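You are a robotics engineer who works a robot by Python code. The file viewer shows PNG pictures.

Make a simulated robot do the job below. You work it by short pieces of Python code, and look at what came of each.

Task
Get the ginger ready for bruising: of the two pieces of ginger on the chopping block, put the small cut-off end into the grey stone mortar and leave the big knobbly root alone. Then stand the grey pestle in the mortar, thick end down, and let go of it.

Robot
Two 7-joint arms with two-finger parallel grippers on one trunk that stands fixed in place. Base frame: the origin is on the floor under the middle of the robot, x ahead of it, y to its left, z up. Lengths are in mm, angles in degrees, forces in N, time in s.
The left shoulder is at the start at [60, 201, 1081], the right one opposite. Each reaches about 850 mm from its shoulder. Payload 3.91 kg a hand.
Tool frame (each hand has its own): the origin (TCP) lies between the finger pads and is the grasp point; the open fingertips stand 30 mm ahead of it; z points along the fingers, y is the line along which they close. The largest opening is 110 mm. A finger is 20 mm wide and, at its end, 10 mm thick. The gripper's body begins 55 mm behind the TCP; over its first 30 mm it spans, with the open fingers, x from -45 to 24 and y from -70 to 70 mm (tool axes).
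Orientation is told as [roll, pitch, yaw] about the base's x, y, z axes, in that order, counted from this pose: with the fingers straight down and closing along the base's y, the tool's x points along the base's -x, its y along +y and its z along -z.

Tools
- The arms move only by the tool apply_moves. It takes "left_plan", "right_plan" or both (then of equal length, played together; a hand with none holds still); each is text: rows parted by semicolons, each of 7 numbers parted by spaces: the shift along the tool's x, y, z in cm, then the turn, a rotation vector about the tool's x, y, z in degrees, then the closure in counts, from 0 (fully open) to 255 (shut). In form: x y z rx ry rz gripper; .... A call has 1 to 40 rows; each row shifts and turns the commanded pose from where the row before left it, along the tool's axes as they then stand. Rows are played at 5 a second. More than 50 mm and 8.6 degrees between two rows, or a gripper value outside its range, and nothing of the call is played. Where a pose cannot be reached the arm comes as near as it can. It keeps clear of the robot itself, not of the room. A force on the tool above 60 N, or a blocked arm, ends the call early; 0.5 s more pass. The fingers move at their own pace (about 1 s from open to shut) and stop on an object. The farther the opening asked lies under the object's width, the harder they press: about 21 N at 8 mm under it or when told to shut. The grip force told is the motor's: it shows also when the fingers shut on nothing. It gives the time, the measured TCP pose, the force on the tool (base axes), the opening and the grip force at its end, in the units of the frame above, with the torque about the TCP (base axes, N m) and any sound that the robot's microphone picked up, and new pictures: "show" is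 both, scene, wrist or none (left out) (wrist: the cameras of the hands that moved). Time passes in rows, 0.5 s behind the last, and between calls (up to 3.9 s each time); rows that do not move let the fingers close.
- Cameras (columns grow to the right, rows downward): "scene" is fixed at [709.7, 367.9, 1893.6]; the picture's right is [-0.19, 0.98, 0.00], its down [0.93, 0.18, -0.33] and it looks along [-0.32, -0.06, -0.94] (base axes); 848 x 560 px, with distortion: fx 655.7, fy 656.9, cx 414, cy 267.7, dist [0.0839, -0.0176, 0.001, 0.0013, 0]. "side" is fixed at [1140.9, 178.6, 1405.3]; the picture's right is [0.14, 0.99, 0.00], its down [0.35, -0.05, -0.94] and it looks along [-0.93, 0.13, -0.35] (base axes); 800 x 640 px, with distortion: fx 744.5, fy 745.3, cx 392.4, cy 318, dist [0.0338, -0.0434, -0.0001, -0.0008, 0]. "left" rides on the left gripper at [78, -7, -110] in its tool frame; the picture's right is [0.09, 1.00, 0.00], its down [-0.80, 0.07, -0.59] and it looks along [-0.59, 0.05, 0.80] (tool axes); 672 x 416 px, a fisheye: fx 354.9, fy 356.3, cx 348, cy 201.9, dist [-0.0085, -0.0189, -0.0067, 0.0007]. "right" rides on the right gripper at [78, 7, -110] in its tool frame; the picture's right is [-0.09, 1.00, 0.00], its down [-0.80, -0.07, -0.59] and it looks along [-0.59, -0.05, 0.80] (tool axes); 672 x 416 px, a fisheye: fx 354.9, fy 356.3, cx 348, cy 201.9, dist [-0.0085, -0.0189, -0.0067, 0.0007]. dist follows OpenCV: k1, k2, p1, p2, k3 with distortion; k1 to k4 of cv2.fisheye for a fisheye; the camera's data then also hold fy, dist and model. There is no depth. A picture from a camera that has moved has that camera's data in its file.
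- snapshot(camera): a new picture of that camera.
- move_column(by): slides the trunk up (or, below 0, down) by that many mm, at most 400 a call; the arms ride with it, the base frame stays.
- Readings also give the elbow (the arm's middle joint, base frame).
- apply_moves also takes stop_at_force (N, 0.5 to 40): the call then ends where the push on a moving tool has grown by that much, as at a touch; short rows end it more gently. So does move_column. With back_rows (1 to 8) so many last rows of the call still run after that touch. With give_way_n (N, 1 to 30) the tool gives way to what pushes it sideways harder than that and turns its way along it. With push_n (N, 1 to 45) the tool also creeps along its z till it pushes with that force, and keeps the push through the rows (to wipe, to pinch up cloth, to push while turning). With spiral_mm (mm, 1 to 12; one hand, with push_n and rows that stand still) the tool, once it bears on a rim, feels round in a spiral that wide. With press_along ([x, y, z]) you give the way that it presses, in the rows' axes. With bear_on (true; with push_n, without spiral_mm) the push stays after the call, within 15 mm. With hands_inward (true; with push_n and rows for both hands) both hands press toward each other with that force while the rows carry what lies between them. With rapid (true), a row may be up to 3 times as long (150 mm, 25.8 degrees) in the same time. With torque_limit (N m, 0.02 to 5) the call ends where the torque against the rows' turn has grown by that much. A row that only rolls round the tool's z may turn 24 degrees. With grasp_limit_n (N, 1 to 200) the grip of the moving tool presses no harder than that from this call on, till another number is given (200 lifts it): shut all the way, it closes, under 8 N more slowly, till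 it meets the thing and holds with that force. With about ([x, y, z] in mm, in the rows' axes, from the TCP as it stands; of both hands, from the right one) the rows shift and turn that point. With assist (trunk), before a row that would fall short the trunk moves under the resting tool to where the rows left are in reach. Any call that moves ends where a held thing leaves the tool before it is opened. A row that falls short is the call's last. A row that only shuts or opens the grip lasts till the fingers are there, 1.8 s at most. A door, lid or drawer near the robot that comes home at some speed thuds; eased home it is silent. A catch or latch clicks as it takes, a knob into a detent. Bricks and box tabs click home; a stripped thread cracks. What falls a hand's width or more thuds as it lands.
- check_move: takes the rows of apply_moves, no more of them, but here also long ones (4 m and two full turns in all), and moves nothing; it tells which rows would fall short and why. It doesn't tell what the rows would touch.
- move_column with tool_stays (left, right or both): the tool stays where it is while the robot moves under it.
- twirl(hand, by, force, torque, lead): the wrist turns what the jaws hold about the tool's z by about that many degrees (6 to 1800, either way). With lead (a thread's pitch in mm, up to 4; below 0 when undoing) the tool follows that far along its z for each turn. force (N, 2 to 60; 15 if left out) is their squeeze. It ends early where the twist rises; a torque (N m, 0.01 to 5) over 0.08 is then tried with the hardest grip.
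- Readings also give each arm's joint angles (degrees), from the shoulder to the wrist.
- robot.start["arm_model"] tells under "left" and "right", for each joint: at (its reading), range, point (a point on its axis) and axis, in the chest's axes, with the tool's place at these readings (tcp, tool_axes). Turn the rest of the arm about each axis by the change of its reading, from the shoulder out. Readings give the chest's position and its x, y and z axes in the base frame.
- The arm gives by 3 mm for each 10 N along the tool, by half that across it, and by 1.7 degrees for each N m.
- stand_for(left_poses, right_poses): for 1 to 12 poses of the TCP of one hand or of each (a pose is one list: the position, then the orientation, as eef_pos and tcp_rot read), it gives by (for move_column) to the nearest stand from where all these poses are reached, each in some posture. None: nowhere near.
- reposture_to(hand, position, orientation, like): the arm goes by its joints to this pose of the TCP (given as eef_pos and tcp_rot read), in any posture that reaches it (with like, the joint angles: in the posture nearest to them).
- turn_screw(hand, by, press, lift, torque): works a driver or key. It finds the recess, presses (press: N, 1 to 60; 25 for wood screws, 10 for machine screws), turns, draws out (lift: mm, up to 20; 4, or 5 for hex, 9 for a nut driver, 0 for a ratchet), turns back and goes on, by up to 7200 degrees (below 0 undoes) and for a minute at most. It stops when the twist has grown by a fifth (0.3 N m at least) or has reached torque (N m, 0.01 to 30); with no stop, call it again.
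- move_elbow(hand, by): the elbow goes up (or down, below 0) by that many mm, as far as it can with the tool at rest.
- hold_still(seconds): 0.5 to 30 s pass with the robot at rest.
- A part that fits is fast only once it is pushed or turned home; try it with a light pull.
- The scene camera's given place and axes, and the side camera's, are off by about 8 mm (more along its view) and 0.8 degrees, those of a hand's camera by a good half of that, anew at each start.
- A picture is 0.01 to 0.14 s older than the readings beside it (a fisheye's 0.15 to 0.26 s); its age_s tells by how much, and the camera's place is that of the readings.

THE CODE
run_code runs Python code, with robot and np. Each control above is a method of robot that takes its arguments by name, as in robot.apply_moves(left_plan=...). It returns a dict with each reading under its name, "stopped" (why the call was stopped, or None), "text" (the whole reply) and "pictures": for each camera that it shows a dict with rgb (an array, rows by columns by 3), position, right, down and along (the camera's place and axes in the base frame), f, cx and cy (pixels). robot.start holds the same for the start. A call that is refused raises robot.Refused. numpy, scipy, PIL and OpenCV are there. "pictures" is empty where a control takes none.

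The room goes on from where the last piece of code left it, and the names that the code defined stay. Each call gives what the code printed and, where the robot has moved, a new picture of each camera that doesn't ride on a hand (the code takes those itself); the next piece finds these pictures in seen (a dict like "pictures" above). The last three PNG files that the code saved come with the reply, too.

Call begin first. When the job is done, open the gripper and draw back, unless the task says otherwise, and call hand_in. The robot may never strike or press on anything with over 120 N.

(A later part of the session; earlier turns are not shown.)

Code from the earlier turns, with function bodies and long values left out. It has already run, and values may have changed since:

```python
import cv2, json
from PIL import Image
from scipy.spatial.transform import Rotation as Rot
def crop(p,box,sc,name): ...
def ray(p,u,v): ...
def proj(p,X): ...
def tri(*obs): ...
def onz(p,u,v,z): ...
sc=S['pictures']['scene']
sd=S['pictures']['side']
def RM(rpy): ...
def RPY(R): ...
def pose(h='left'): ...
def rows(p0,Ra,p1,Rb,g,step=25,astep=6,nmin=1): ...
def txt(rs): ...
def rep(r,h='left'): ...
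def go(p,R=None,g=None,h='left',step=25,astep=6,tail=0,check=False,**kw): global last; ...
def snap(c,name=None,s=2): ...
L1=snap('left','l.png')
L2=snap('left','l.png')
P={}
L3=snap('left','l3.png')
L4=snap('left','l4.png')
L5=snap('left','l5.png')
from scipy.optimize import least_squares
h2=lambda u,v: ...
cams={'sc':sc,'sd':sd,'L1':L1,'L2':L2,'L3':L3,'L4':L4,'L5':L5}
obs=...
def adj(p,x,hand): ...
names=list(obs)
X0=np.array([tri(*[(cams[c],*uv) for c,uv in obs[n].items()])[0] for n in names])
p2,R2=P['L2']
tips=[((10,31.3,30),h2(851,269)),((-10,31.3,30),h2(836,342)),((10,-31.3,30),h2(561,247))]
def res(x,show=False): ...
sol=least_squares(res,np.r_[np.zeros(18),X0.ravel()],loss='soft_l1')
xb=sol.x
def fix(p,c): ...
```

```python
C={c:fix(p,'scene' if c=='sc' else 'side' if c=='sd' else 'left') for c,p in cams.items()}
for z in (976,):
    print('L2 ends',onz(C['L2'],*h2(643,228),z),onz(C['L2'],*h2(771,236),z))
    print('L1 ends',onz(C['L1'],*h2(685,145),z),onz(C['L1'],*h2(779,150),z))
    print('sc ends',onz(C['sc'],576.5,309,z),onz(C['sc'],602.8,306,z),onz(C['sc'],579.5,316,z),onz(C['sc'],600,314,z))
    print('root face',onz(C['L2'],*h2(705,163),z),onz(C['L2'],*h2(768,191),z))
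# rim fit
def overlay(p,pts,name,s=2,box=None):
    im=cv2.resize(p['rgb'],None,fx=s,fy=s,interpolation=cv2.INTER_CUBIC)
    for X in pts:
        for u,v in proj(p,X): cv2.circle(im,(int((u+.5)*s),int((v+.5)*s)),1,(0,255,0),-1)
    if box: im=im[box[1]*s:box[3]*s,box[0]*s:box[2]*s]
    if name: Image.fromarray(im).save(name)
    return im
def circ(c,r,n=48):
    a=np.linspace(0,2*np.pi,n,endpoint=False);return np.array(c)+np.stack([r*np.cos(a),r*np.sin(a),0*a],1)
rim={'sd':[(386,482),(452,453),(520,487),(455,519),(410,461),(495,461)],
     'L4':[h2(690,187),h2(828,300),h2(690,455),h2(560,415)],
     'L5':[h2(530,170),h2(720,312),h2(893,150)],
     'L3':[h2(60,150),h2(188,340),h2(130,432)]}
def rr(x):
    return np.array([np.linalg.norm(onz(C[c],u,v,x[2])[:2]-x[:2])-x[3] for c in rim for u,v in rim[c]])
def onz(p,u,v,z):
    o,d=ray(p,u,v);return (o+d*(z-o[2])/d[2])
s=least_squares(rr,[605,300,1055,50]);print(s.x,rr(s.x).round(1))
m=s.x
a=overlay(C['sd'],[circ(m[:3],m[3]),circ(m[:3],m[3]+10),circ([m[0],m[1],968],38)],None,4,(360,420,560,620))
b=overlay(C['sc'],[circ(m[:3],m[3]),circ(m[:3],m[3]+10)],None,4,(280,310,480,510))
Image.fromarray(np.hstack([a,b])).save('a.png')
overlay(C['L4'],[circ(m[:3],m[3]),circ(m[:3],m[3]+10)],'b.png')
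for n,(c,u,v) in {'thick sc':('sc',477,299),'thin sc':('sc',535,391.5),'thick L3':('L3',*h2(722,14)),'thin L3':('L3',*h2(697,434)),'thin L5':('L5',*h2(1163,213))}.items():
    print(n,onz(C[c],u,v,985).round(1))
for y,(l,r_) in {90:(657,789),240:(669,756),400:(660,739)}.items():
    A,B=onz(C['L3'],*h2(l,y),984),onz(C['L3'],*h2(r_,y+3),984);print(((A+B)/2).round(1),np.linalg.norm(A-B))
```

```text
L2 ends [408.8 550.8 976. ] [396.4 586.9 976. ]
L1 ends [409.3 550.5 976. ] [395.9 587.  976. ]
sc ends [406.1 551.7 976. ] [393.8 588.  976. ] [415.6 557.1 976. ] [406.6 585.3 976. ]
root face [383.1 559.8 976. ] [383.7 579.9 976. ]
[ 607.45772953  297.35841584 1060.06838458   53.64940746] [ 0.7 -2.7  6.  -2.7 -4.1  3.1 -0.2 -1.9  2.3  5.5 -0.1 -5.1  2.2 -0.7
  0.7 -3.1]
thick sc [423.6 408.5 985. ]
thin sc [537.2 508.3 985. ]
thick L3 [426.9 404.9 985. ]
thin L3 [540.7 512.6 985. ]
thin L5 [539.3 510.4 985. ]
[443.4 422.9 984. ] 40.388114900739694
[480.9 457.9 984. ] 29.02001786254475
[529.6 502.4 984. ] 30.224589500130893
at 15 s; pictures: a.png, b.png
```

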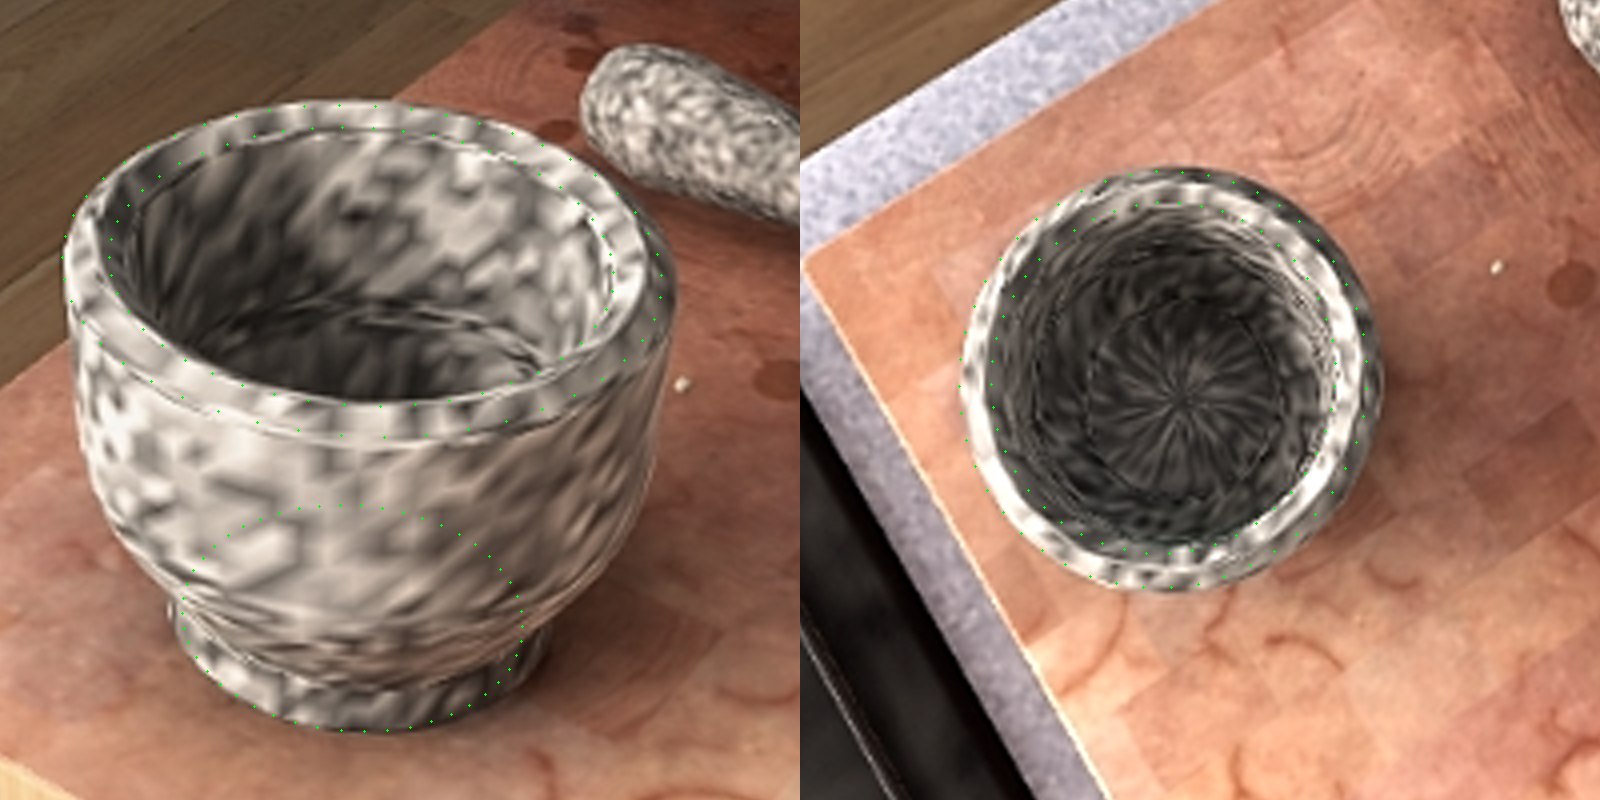

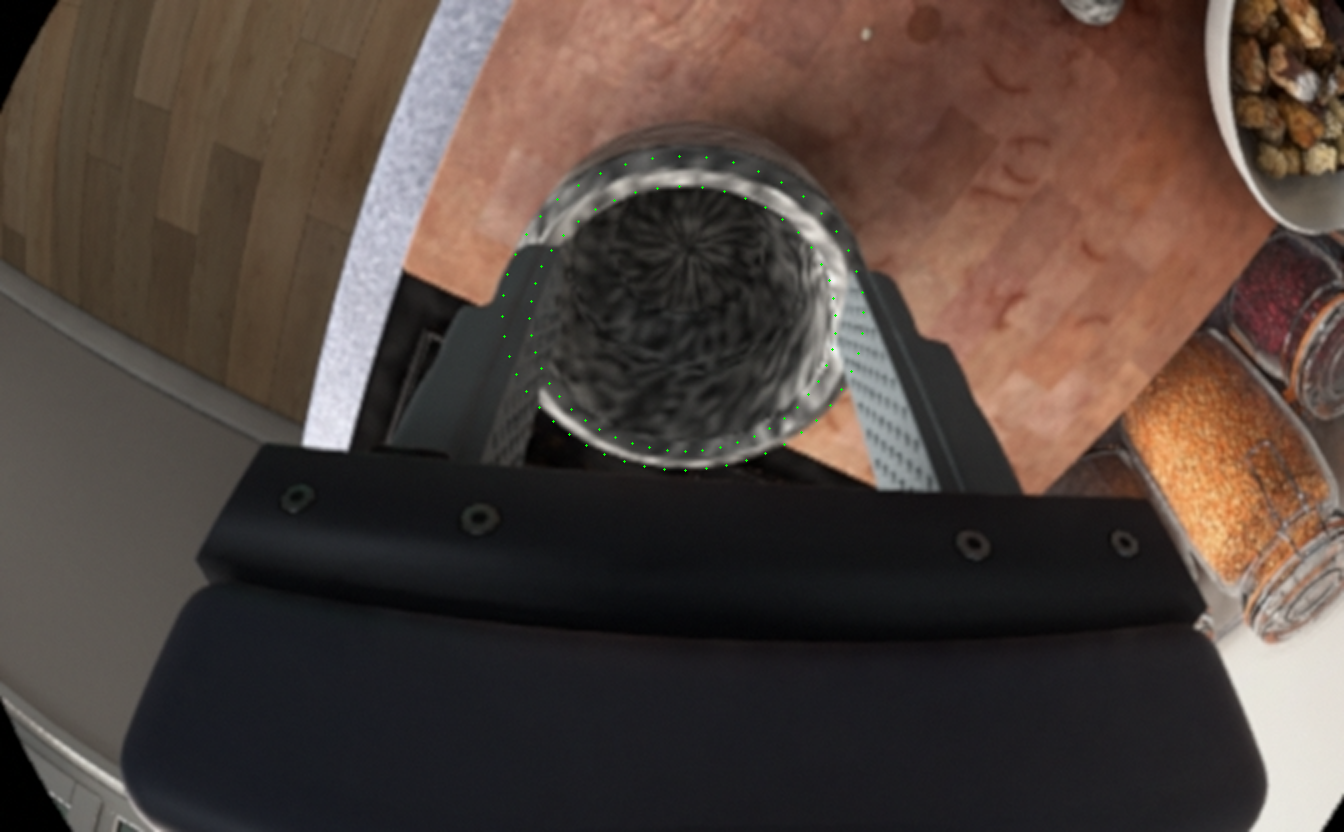

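```python
r=go([405,569.5,1140],[0,0,19.5],g=125,step=30)
r=go([405,569.5,1030],[0,0,19.5],g=125,step=20,tail=2)
r=go([405,569.5,1025],[0,0,19.5],g=125,step=20,tail=2)
L6=fix(snap('left','l.png'),'left')
```

```text
t 17.6 stop None pos [403.7, 568.9, 1142.1] rot [-0.2, -0.4, 19.5] F [-0.1, 0.0, -0.7] T [-0.02, 0.03, -0.01] gap 55.6 gf 0.0 
  j [52.7, 21.7, 26.1, 58.6, -26.5, 90.7, -12.7] elb [136.4, 403.5, 1342.0] chest [3.0, 0.4, 1081.4]
t 19.3 stop None pos [405.8, 569.2, 1027.3] rot [0.2, 0.0, 19.4] F [0.3, -0.1, -0.6] T [0.01, 0.0, 0.02] gap 55.6 gf 0.0 
  j [56.7, 26.2, 25.4, 72.4, -28.8, 73.3, -9.4] elb [142.1, 423.9, 1324.2] chest [2.9, 0.5, 1081.3]
t 20.0 stop None pos [405.0, 568.8, 1024.8] rot [0.2, 0.0, 19.4] F [-0.2, 0.7, -0.1] T [0.0, -0.03, -0.01] gap 55.6 gf 0.1 
  j [56.8, 26.2, 25.4, 72.8, -28.8, 72.9, -9.4] elb [142.1, 423.9, 1324.2] chest [2.9, 0.6, 1081.3]
at 20 s; pictures: scene, side, l.png
```

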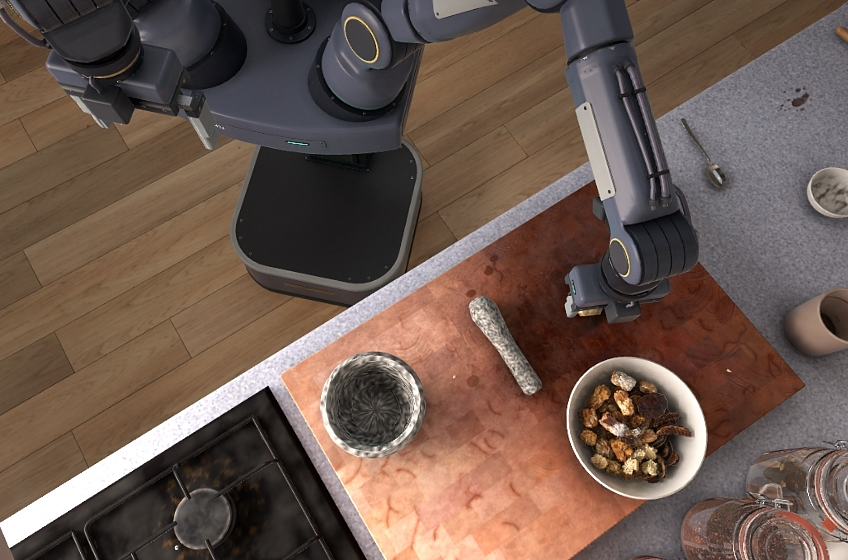

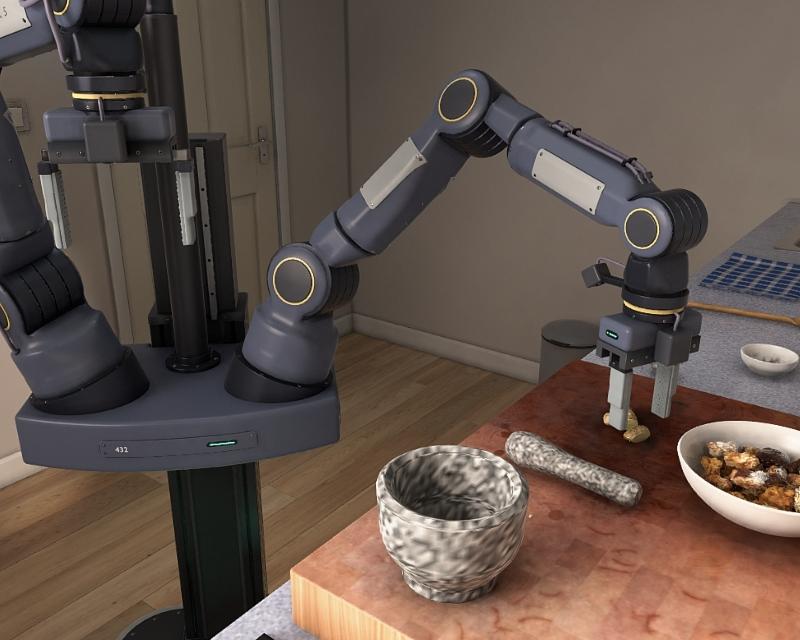

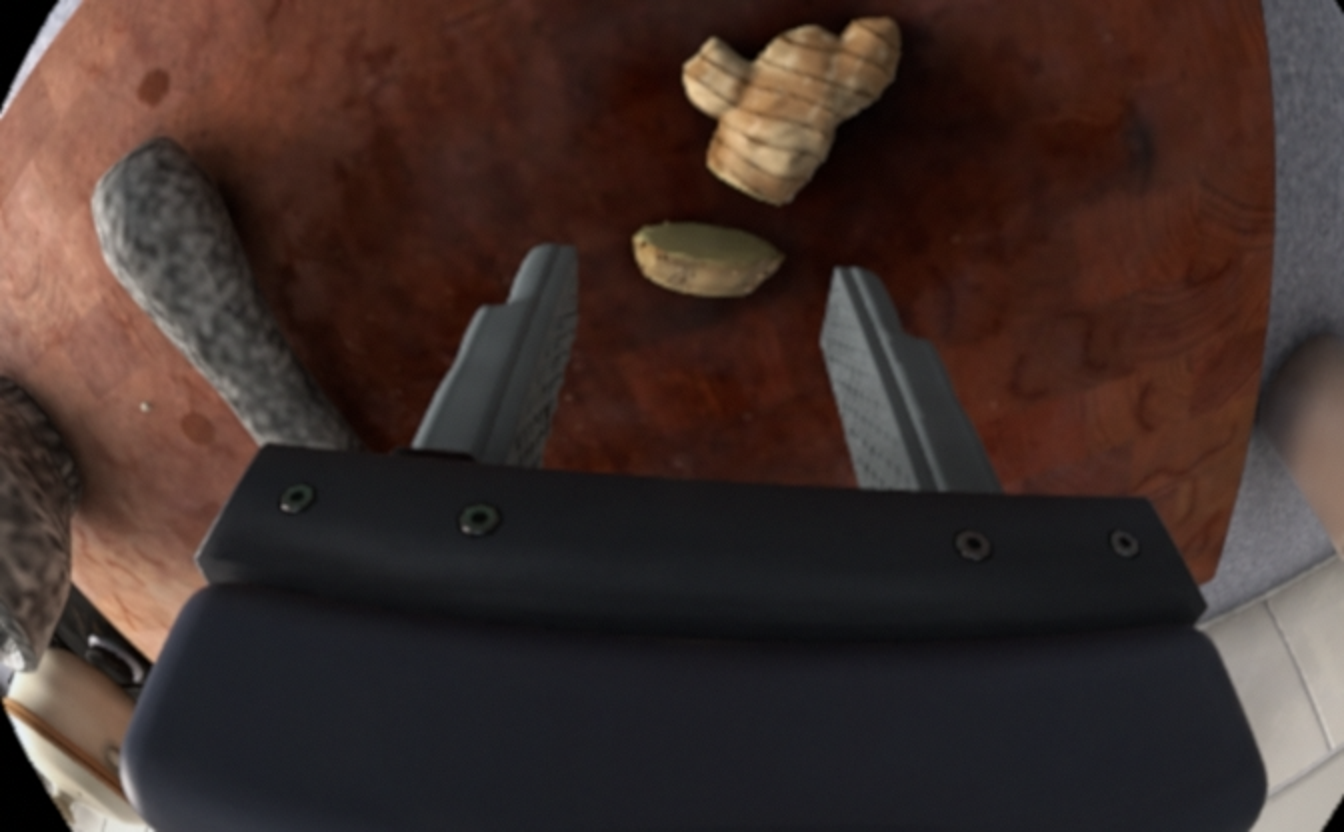

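```python
print(onz(L6,*h2(632,240),977),onz(L6,*h2(785,256),977))
r=go([404,569,1008],[0,0,19.5],step=8)
r=go([404,569,986],[0,0,19.5],step=2,stop_at_force=3)
print(r['text'][:300])
L7=fix(snap('left','l.png'),'left')
```

```text
[407.23988548 550.80572949 977.        ] [395.66781902 587.03548105 977.        ]
t 21.0 stop None pos [404.0, 569.8, 1007.4] rot [0.0, 0.1, 19.8] F [-0.2, -0.7, -0.1] T [0.02, 0.02, -0.02] gap 55.6 gf 0.0 
  j [57.1, 27.3, 24.7, 74.1, -29.0, 70.5, -8.8] elb [140.8, 428.9, 1317.8] chest [3.0, 0.6, 1081.3]
t 23.0 stop stopped in row 8 (left hand): the force on the tool changed by as much as was asked; the commanded pose now lies on the row's line, as far along as the tool got pos [402.8, 570.0, 999.4] rot [0.0, 0.0, 19.8] F [0.1, 0.5, 0.4] T [-0.07, -0.02, 0.02] gap 55.5 gf 0.1 
  j [57.2, 27.8, 24.4, 74.9, -29.2, 69.2, -8.8] elb [145.8, 426.8, 1313.8] chest [2.9, 0.5, 1081.2]
t: 23.0
left_eef_pos: [402.8, 570.0, 999.4]
left_tcp_rot: [0.0, 0.0, 19.8]
left_ft_force: [0.1, 0.5, 0.4]
left_torque: [-0.07, -0.02, 0.02]
left_finger_gap: 55.5
left_grasp_force: 0.1
left_joint angles: [57.2, 27.8, 24.4, 74.9, -29.2, 69.2, -8.8]
left_elbow: [145.8, 426.8, 1313.8]
right_eef_pos: [37
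at 23 s; pictures: scene, side, l.png
```

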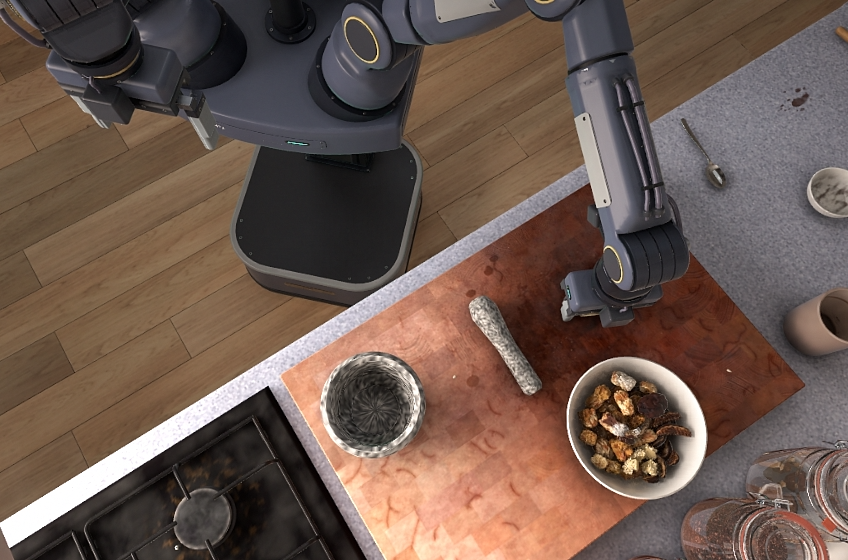

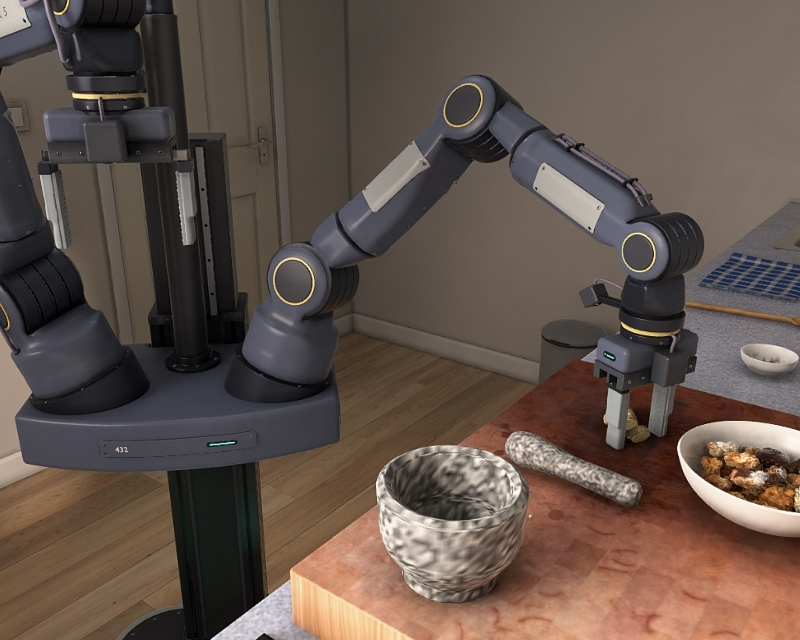

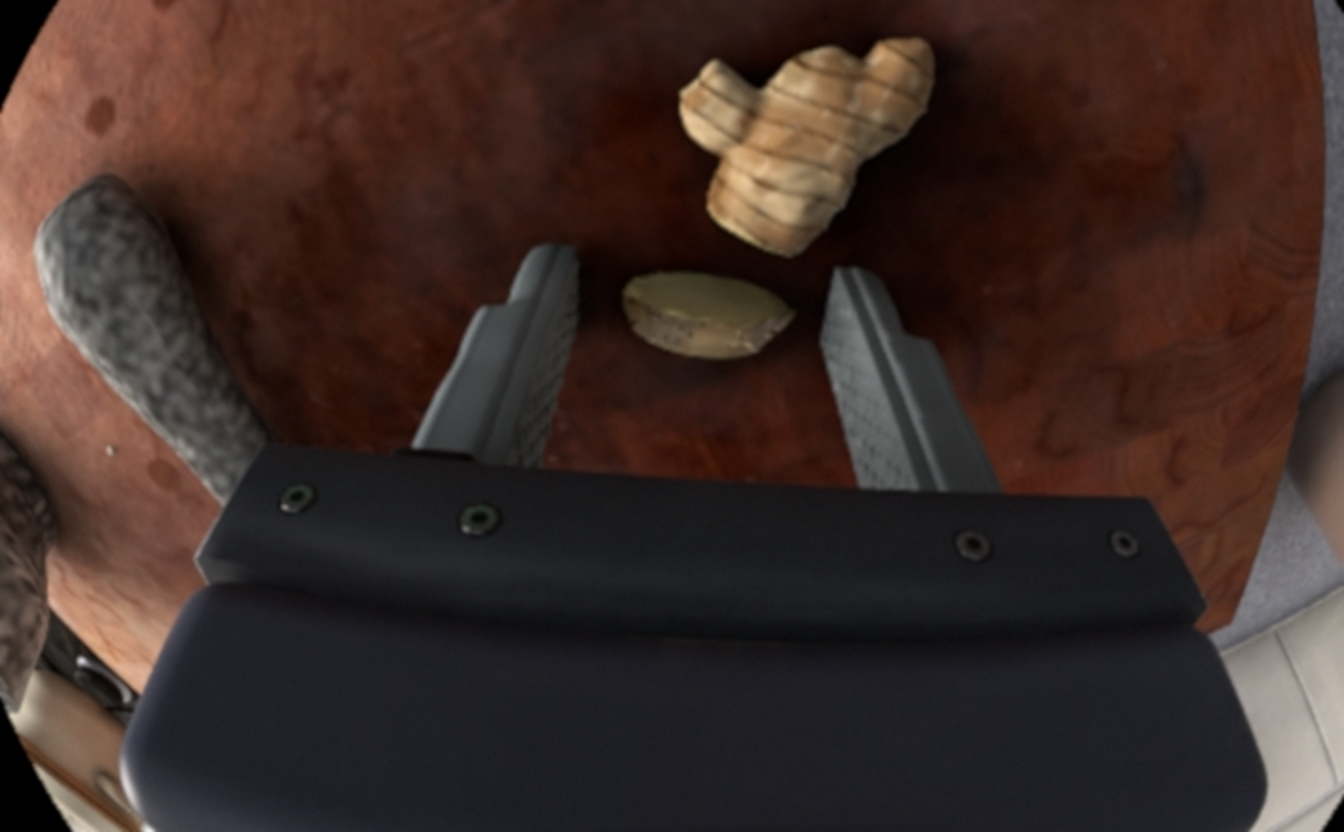

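```python
p,R=pose()
r=go(p+[0.5,0,1.5],R,tail=1)
r=go(pose()[0],g=255,tail=7,grasp_limit_n=8)
snap('left','l.png')
p,R=pose()
r=go(p+[0,0,40],R,step=8,tail=2)
snap('left','l2.png');
```

```text
t 23.5 stop None pos [403.0, 567.9, 999.6] rot [0.0, 0.0, 19.7] F [-0.5, 0.0, 0.9] T [-0.01, 0.0, 0.0] gap 55.6 gf 0.0 
  j [57.1, 27.8, 24.4, 74.9, -29.2, 69.4, -8.8] elb [145.8, 426.8, 1313.8] chest [2.9, 0.5, 1081.2]
t 26.5 stop None pos [404.5, 569.3, 999.0] rot [-0.3, -0.1, 19.6] F [-0.4, -1.0, -0.7] T [-0.01, 0.01, -0.02] gap 33.6 gf 7.9 
  j [57.2, 27.9, 24.4, 74.5, -28.9, 69.5, -9.1] elb [145.9, 426.0, 1315.6] chest [2.9, 0.5, 1081.3]
t 28.0 stop None pos [405.4, 569.8, 1041.0] rot [-0.3, -0.1, 19.6] F [0.6, -0.4, 0.6] T [0.01, -0.02, -0.02] gap 33.6 gf 8.2 
  j [56.1, 25.3, 24.7, 71.0, -27.4, 75.2, -10.3] elb [142.3, 421.3, 1328.0] chest [2.9, 0.5, 1081.2]
at 28 s; pictures: scene, side, l.png, l2.png
```

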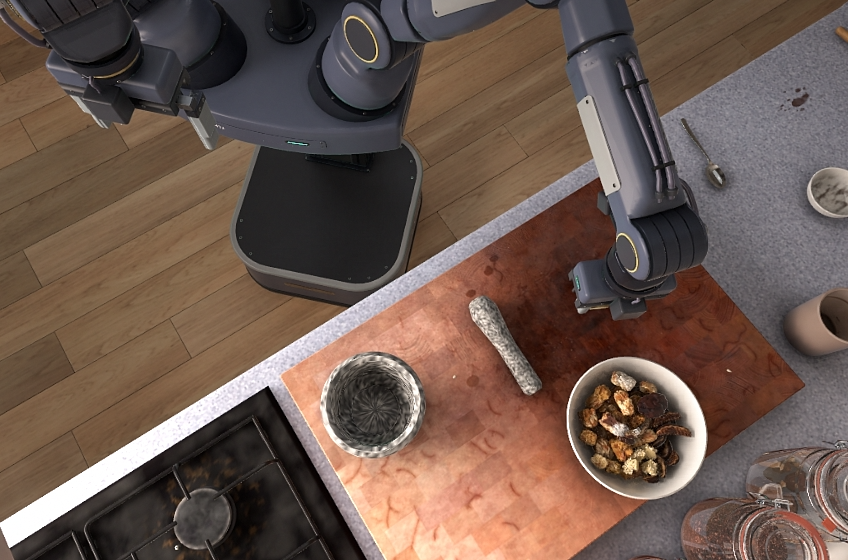

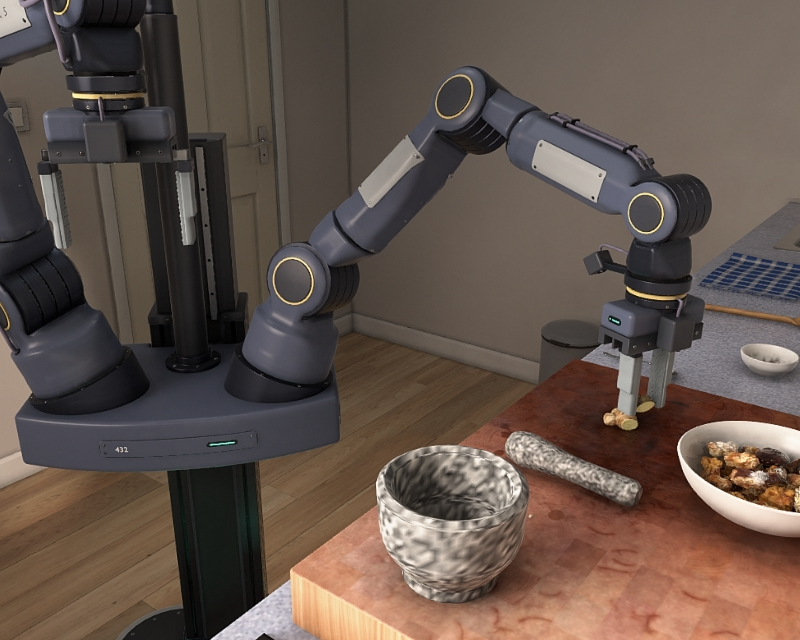

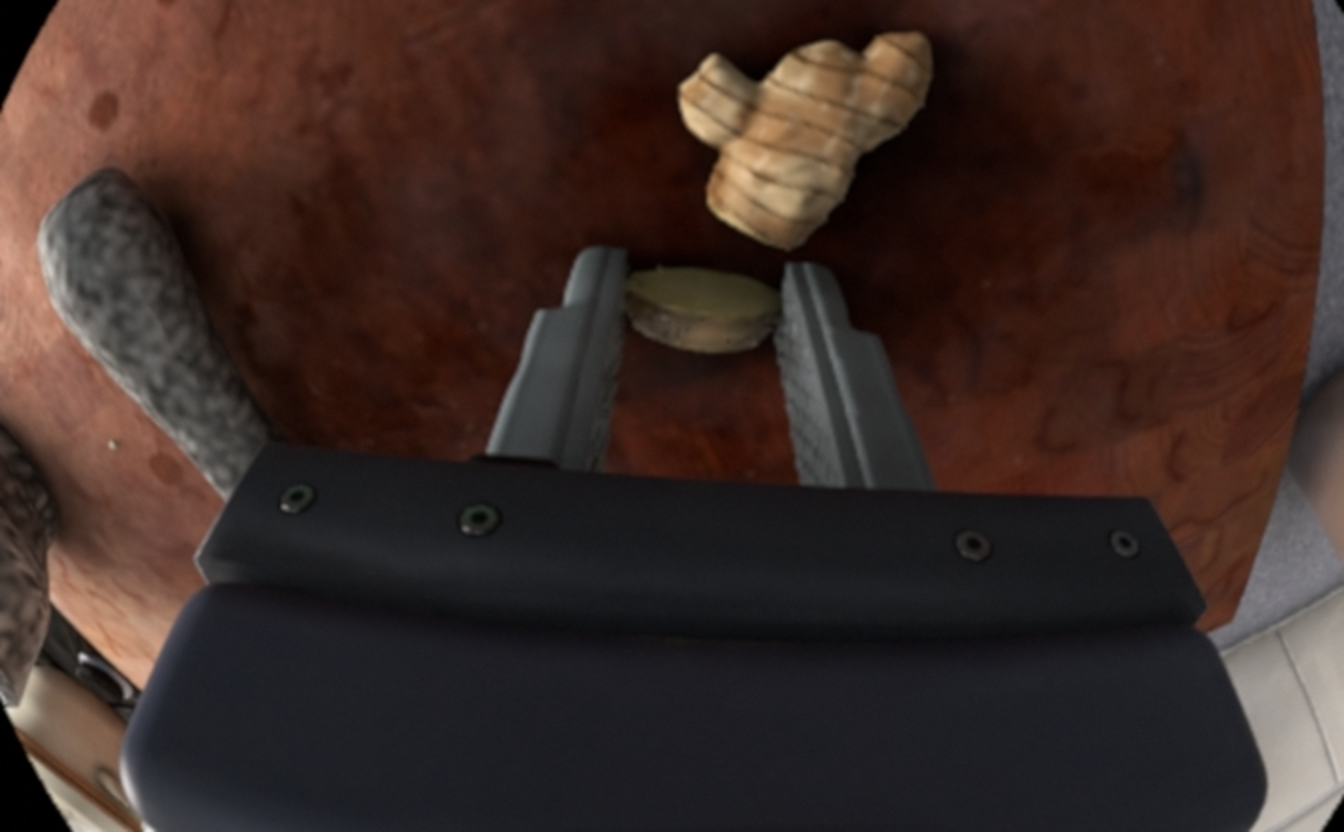

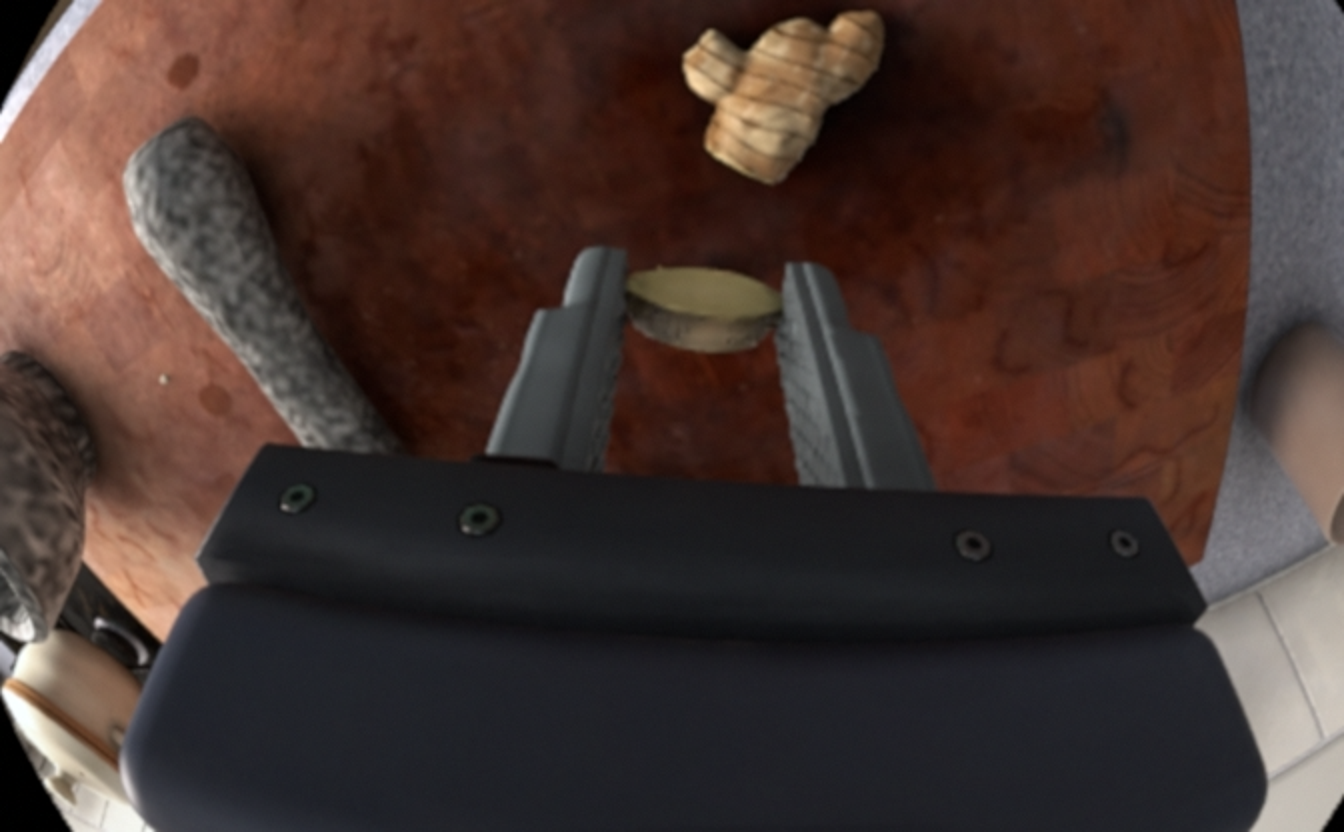

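```python
p,R=pose()
r=go([p[0],p[1],1135],[0,0,19.5],step=20)
r=go([597,296,1135],[0,0,19.5],step=20,tail=2)
r=go([597,296,1105],[0,0,19.5],step=10,tail=2)
L8=fix(snap('left'),'left')
overlay(L8,[circ(m[:3],m[3]),circ([604.6,300.9,995.5],1)],'l.png');
```

```text
t 29.4 stop None pos [404.7, 569.2, 1134.8] rot [0.1, 0.4, 19.5] F [1.2, -0.6, -0.2] T [0.0, -0.02, 0.0] gap 33.6 gf 8.2 
  j [51.5, 22.2, 24.7, 58.9, -26.7, 90.4, -12.2] elb [138.0, 400.5, 1341.2] chest [3.0, 0.4, 1081.2]
t 32.2 stop stopped in row 12 (left hand): the held thing left the tool; the commanded pose is now the measured one pos [523.1, 401.1, 1136.6] rot [-0.2, -0.1, 19.7] F [0.1, -0.4, 0.8] T [-0.01, 0.01, 0.02] gap 22.7 gf 0.1 
  j [27.2, 29.9, 27.7, 59.2, -33.5, 92.1, 15.1] elb [207.7, 372.6, 1329.3] chest [2.6, 0.6, 1081.5]
  !! heard: thud
t 35.7 stop None pos [597.4, 295.2, 1102.6] rot [0.2, 0.2, 19.6] F [-0.2, -0.6, 0.6] T [0.03, -0.01, 0.0] gap 0.2 gf 12.6 
  j [11.8, 43.2, 25.4, 49.7, -37.1, 92.7, 26.5] elb [286.9, 329.4, 1295.6] chest [3.4, 1.3, 1079.8]
at 36 s; pictures: scene, side, l.png
```

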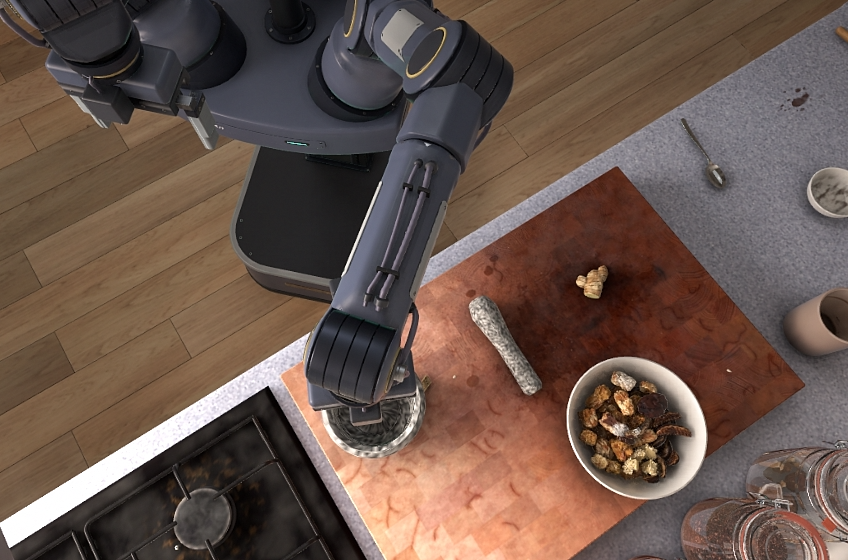

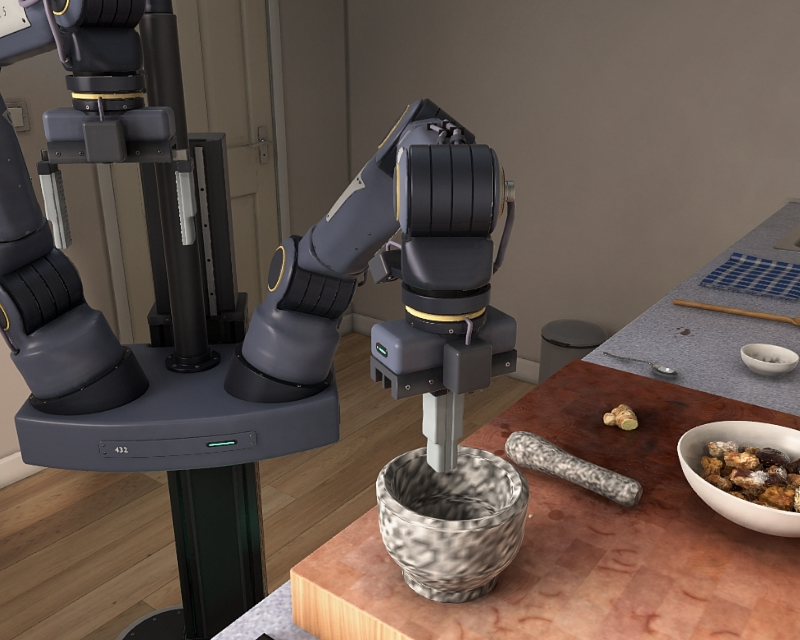

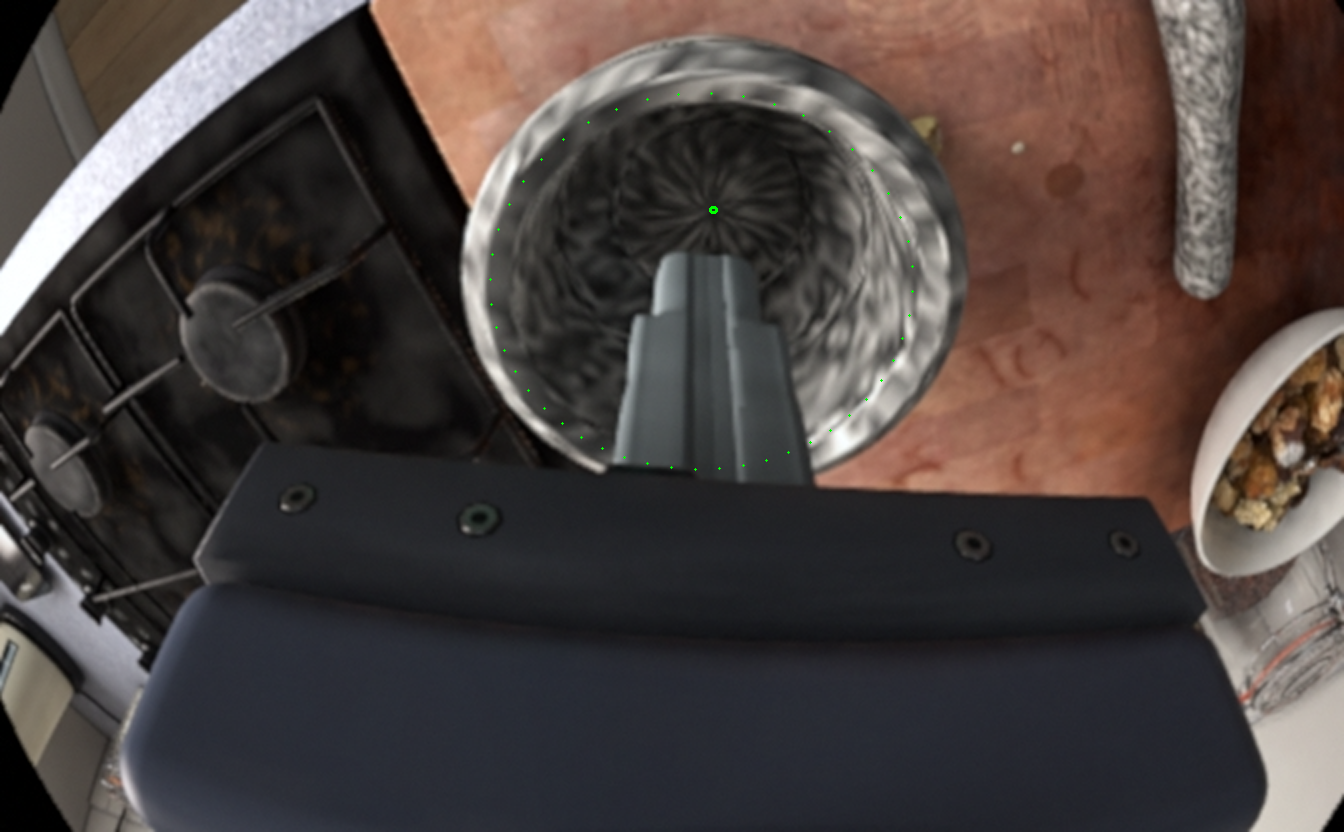

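```python
_go=go
def go(*a,ok=False,**k):
    r=_go(*a,**k)
    if not k.get('check') and r['stopped'] and not ok and 'stop_at_force' not in k: raise RuntimeError(r['stopped'])
    return r
r=go([597,296,1135],[0,0,19.5],step=15)
r=go([510,390,1120],[0,0,-20],g=110,step=20,tail=3)
L9=fix(snap('left','l.png'),'left')
r=go([470,430,1160],[0,0,-20],g=110,step=20,tail=2)
r=go([400,450,1200],[0,0,-20],g=110,step=25,tail=2)
s1=fix(snap('scene'),'scene');d1=fix(snap('side'),'side')
crop(s1,(360,320,500,440),7,'a.png')
```

```text
t 36.9 stop None pos [597.3, 296.1, 1135.0] rot [0.1, -0.3, 19.3] F [-0.6, 0.3, 0.3] T [0.0, -0.06, 0.04] gap 0.2 gf 12.2 
  j [9.8, 42.8, 25.1, 44.4, -37.1, 97.4, 24.5] elb [284.7, 322.8, 1300.8] chest [3.5, 1.3, 1079.8]
t 38.9 stop None pos [509.9, 388.4, 1121.6] rot [-0.3, 0.1, -19.8] F [-0.3, 0.2, 1.1] T [0.0, 0.03, -0.03] gap 62.5 gf 0.0 
  j [31.8, 28.3, 33.7, 66.3, -35.1, 89.2, -20.8] elb [195.5, 383.2, 1329.6] chest [3.1, 1.5, 1079.6]
t 40.2 stop None pos [469.8, 432.0, 1161.1] rot [0.1, 0.2, -20.1] F [0.2, 0.1, -0.1] T [0.01, 0.01, 0.0] gap 62.5 gf 0.0 
  j [37.5, 22.0, 33.4, 65.1, -32.1, 93.3, -29.2] elb [162.2, 380.2, 1345.5] chest [3.0, 1.7, 1079.6]
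t 41.6 stop None pos [400.0, 449.4, 1197.6] rot [0.2, 0.3, -19.6] F [-0.3, 0.3, -0.2] T [0.0, -0.01, -0.01] gap 62.5 gf 0.0 
  j [45.5, 9.9, 31.9, 71.6, -24.9, 94.3, -37.1] elb [100.4, 355.9, 1376.4] chest [2.0, 0.7, 1080.7]
at 42 s; pictures: scene, side, l.png, a.png
```

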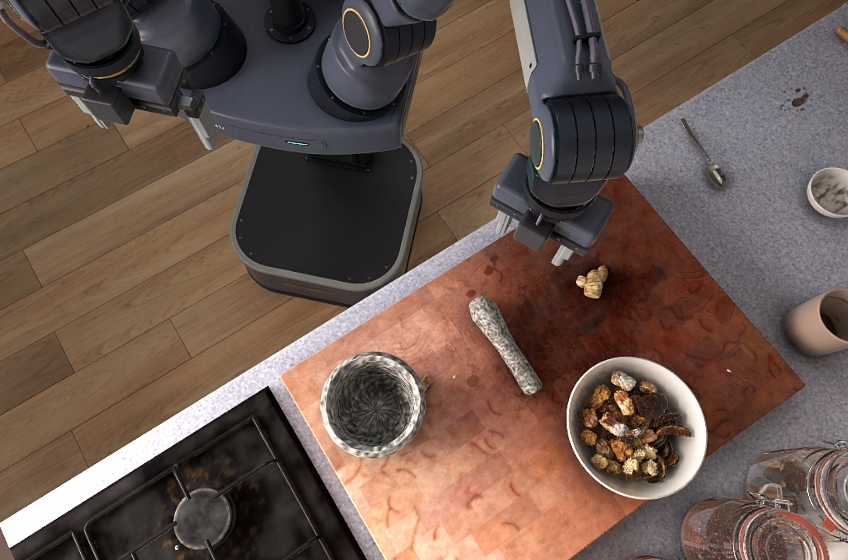

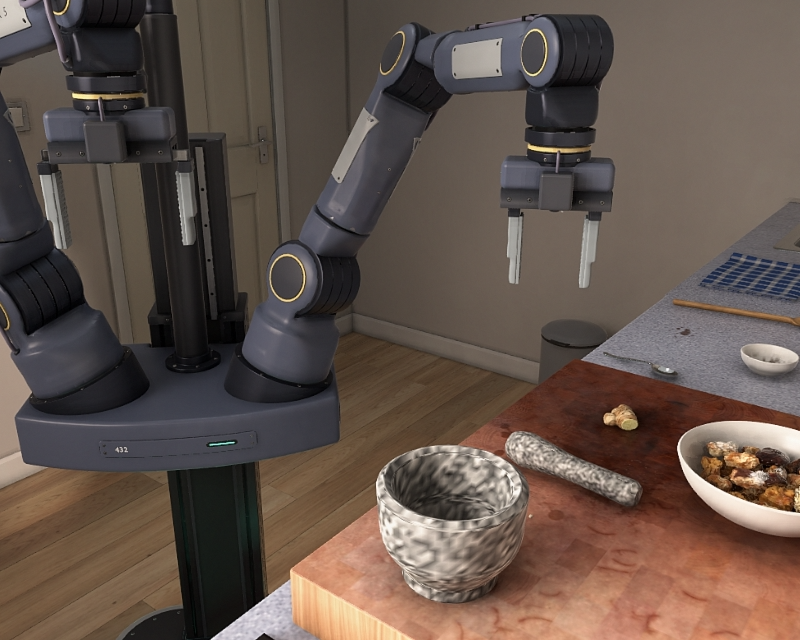

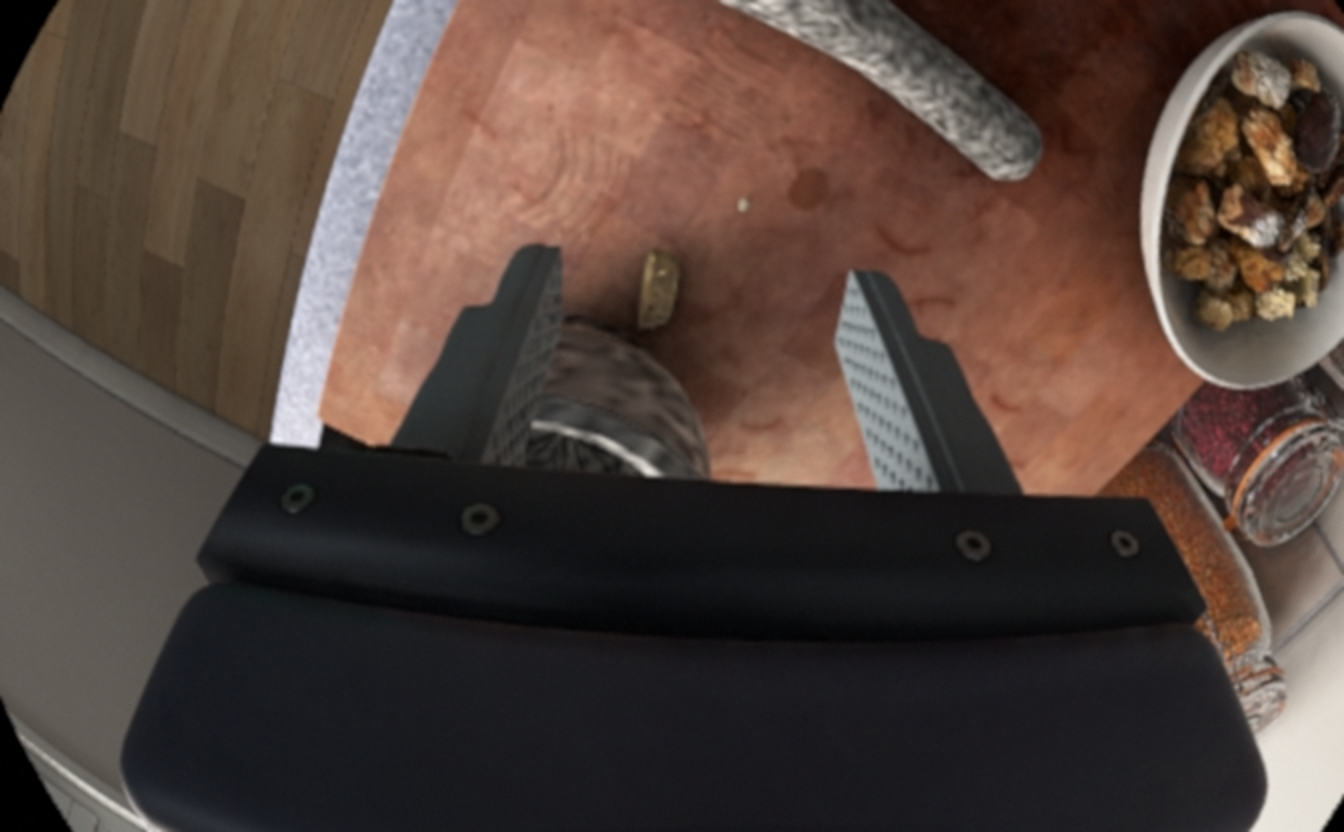

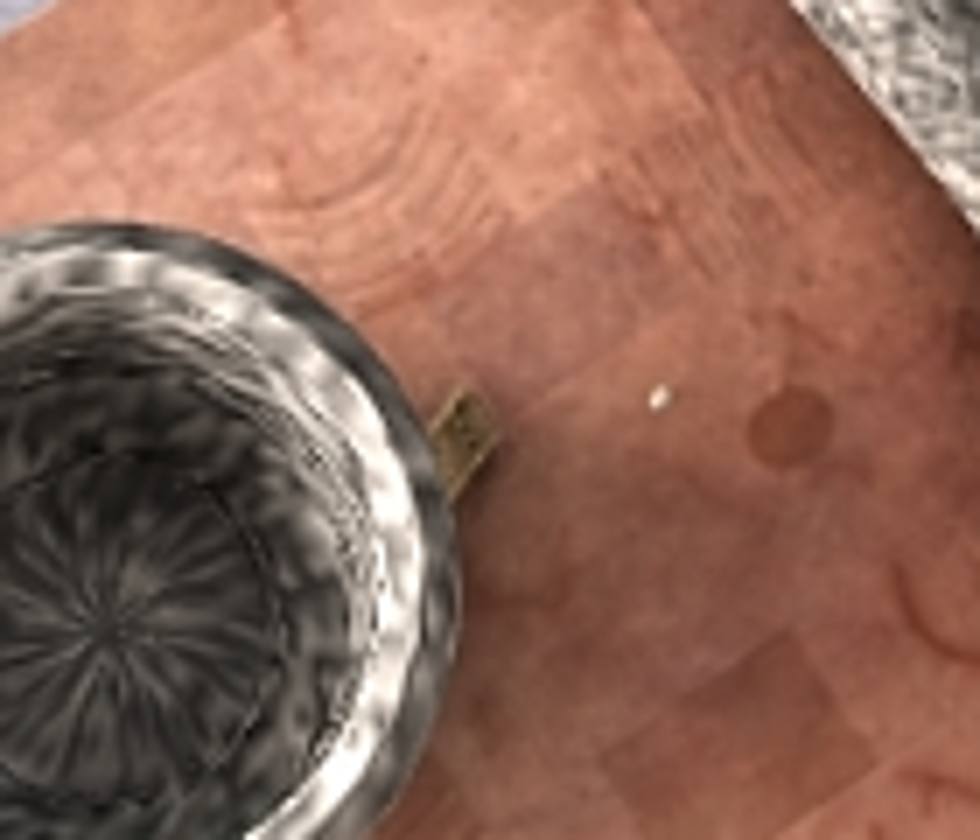

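```python
for z in (974,978,982):
    print(z,'near end',onz(L9,*h2(662,251),z).round(1),'far end',onz(L9,*h2(652,328),z).round(1),'sides',onz(L9,*h2(642,288),z).round(1),onz(L9,*h2(678,291),z).round(1))
    print('  sc',onz(s1,360+464/7-.5,320+388/7-.5,z).round(1),onz(s1,360+499/7-.5,320+436/7-.5,z).round(1),onz(s1,360+452/7-.5,320+498/7-.5,z).round(1),onz(s1,360+430/7-.5,320+433/7-.5,z).round(1))
print('crumb',onz(L9,*h2(743,205),970).round(1))
r=go([480,390,1110],[0,0,-22],g=170,step=25,tail=2)
L10=fix(snap('left','l.png'),'left')
```

```text
974 near end [545.7 360.6 974. ] far end [578.6 346.4 974. ] sides [559.4 348.  974. ] [564.7 361.8 974. ]
  sc [543.9 357.4 974. ] [551.8 366.1 974. ] [565.7 359.3 974. ] [554.1 352.5 974. ]
978 near end [544.1 361.3 978. ] far end [576.4 347.4 978. ] sides [557.5 348.9 978. ] [562.7 362.5 978. ]
  sc [544.6 357.5 978. ] [552.5 366.1 978. ] [566.3 359.4 978. ] [554.7 352.6 978. ]
982 near end [542.4 362.  982. ] far end [574.3 348.3 982. ] sides [555.7 349.8 982. ] [560.7 363.2 982. ]
  sc [545.3 357.5 982. ] [553.2 366.1 982. ] [567.  359.4 982. ] [555.4 352.6 982. ]
crumb [536.5 396.  970. ]
t 44.2 stop None pos [480.7, 389.8, 1110.6] rot [0.1, -0.5, -22.4] F [-1.0, 0.2, 0.5] T [-0.02, -0.03, 0.02] gap 41.8 gf 0.1 
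  j [37.0, 23.2, 35.4, 75.4, -33.1, 84.2, -23.5] elb [166.2, 384.5, 1346.2] chest [2.2, 0.6, 1080.7]
at 44 s; pictures: scene, side, l.png
```

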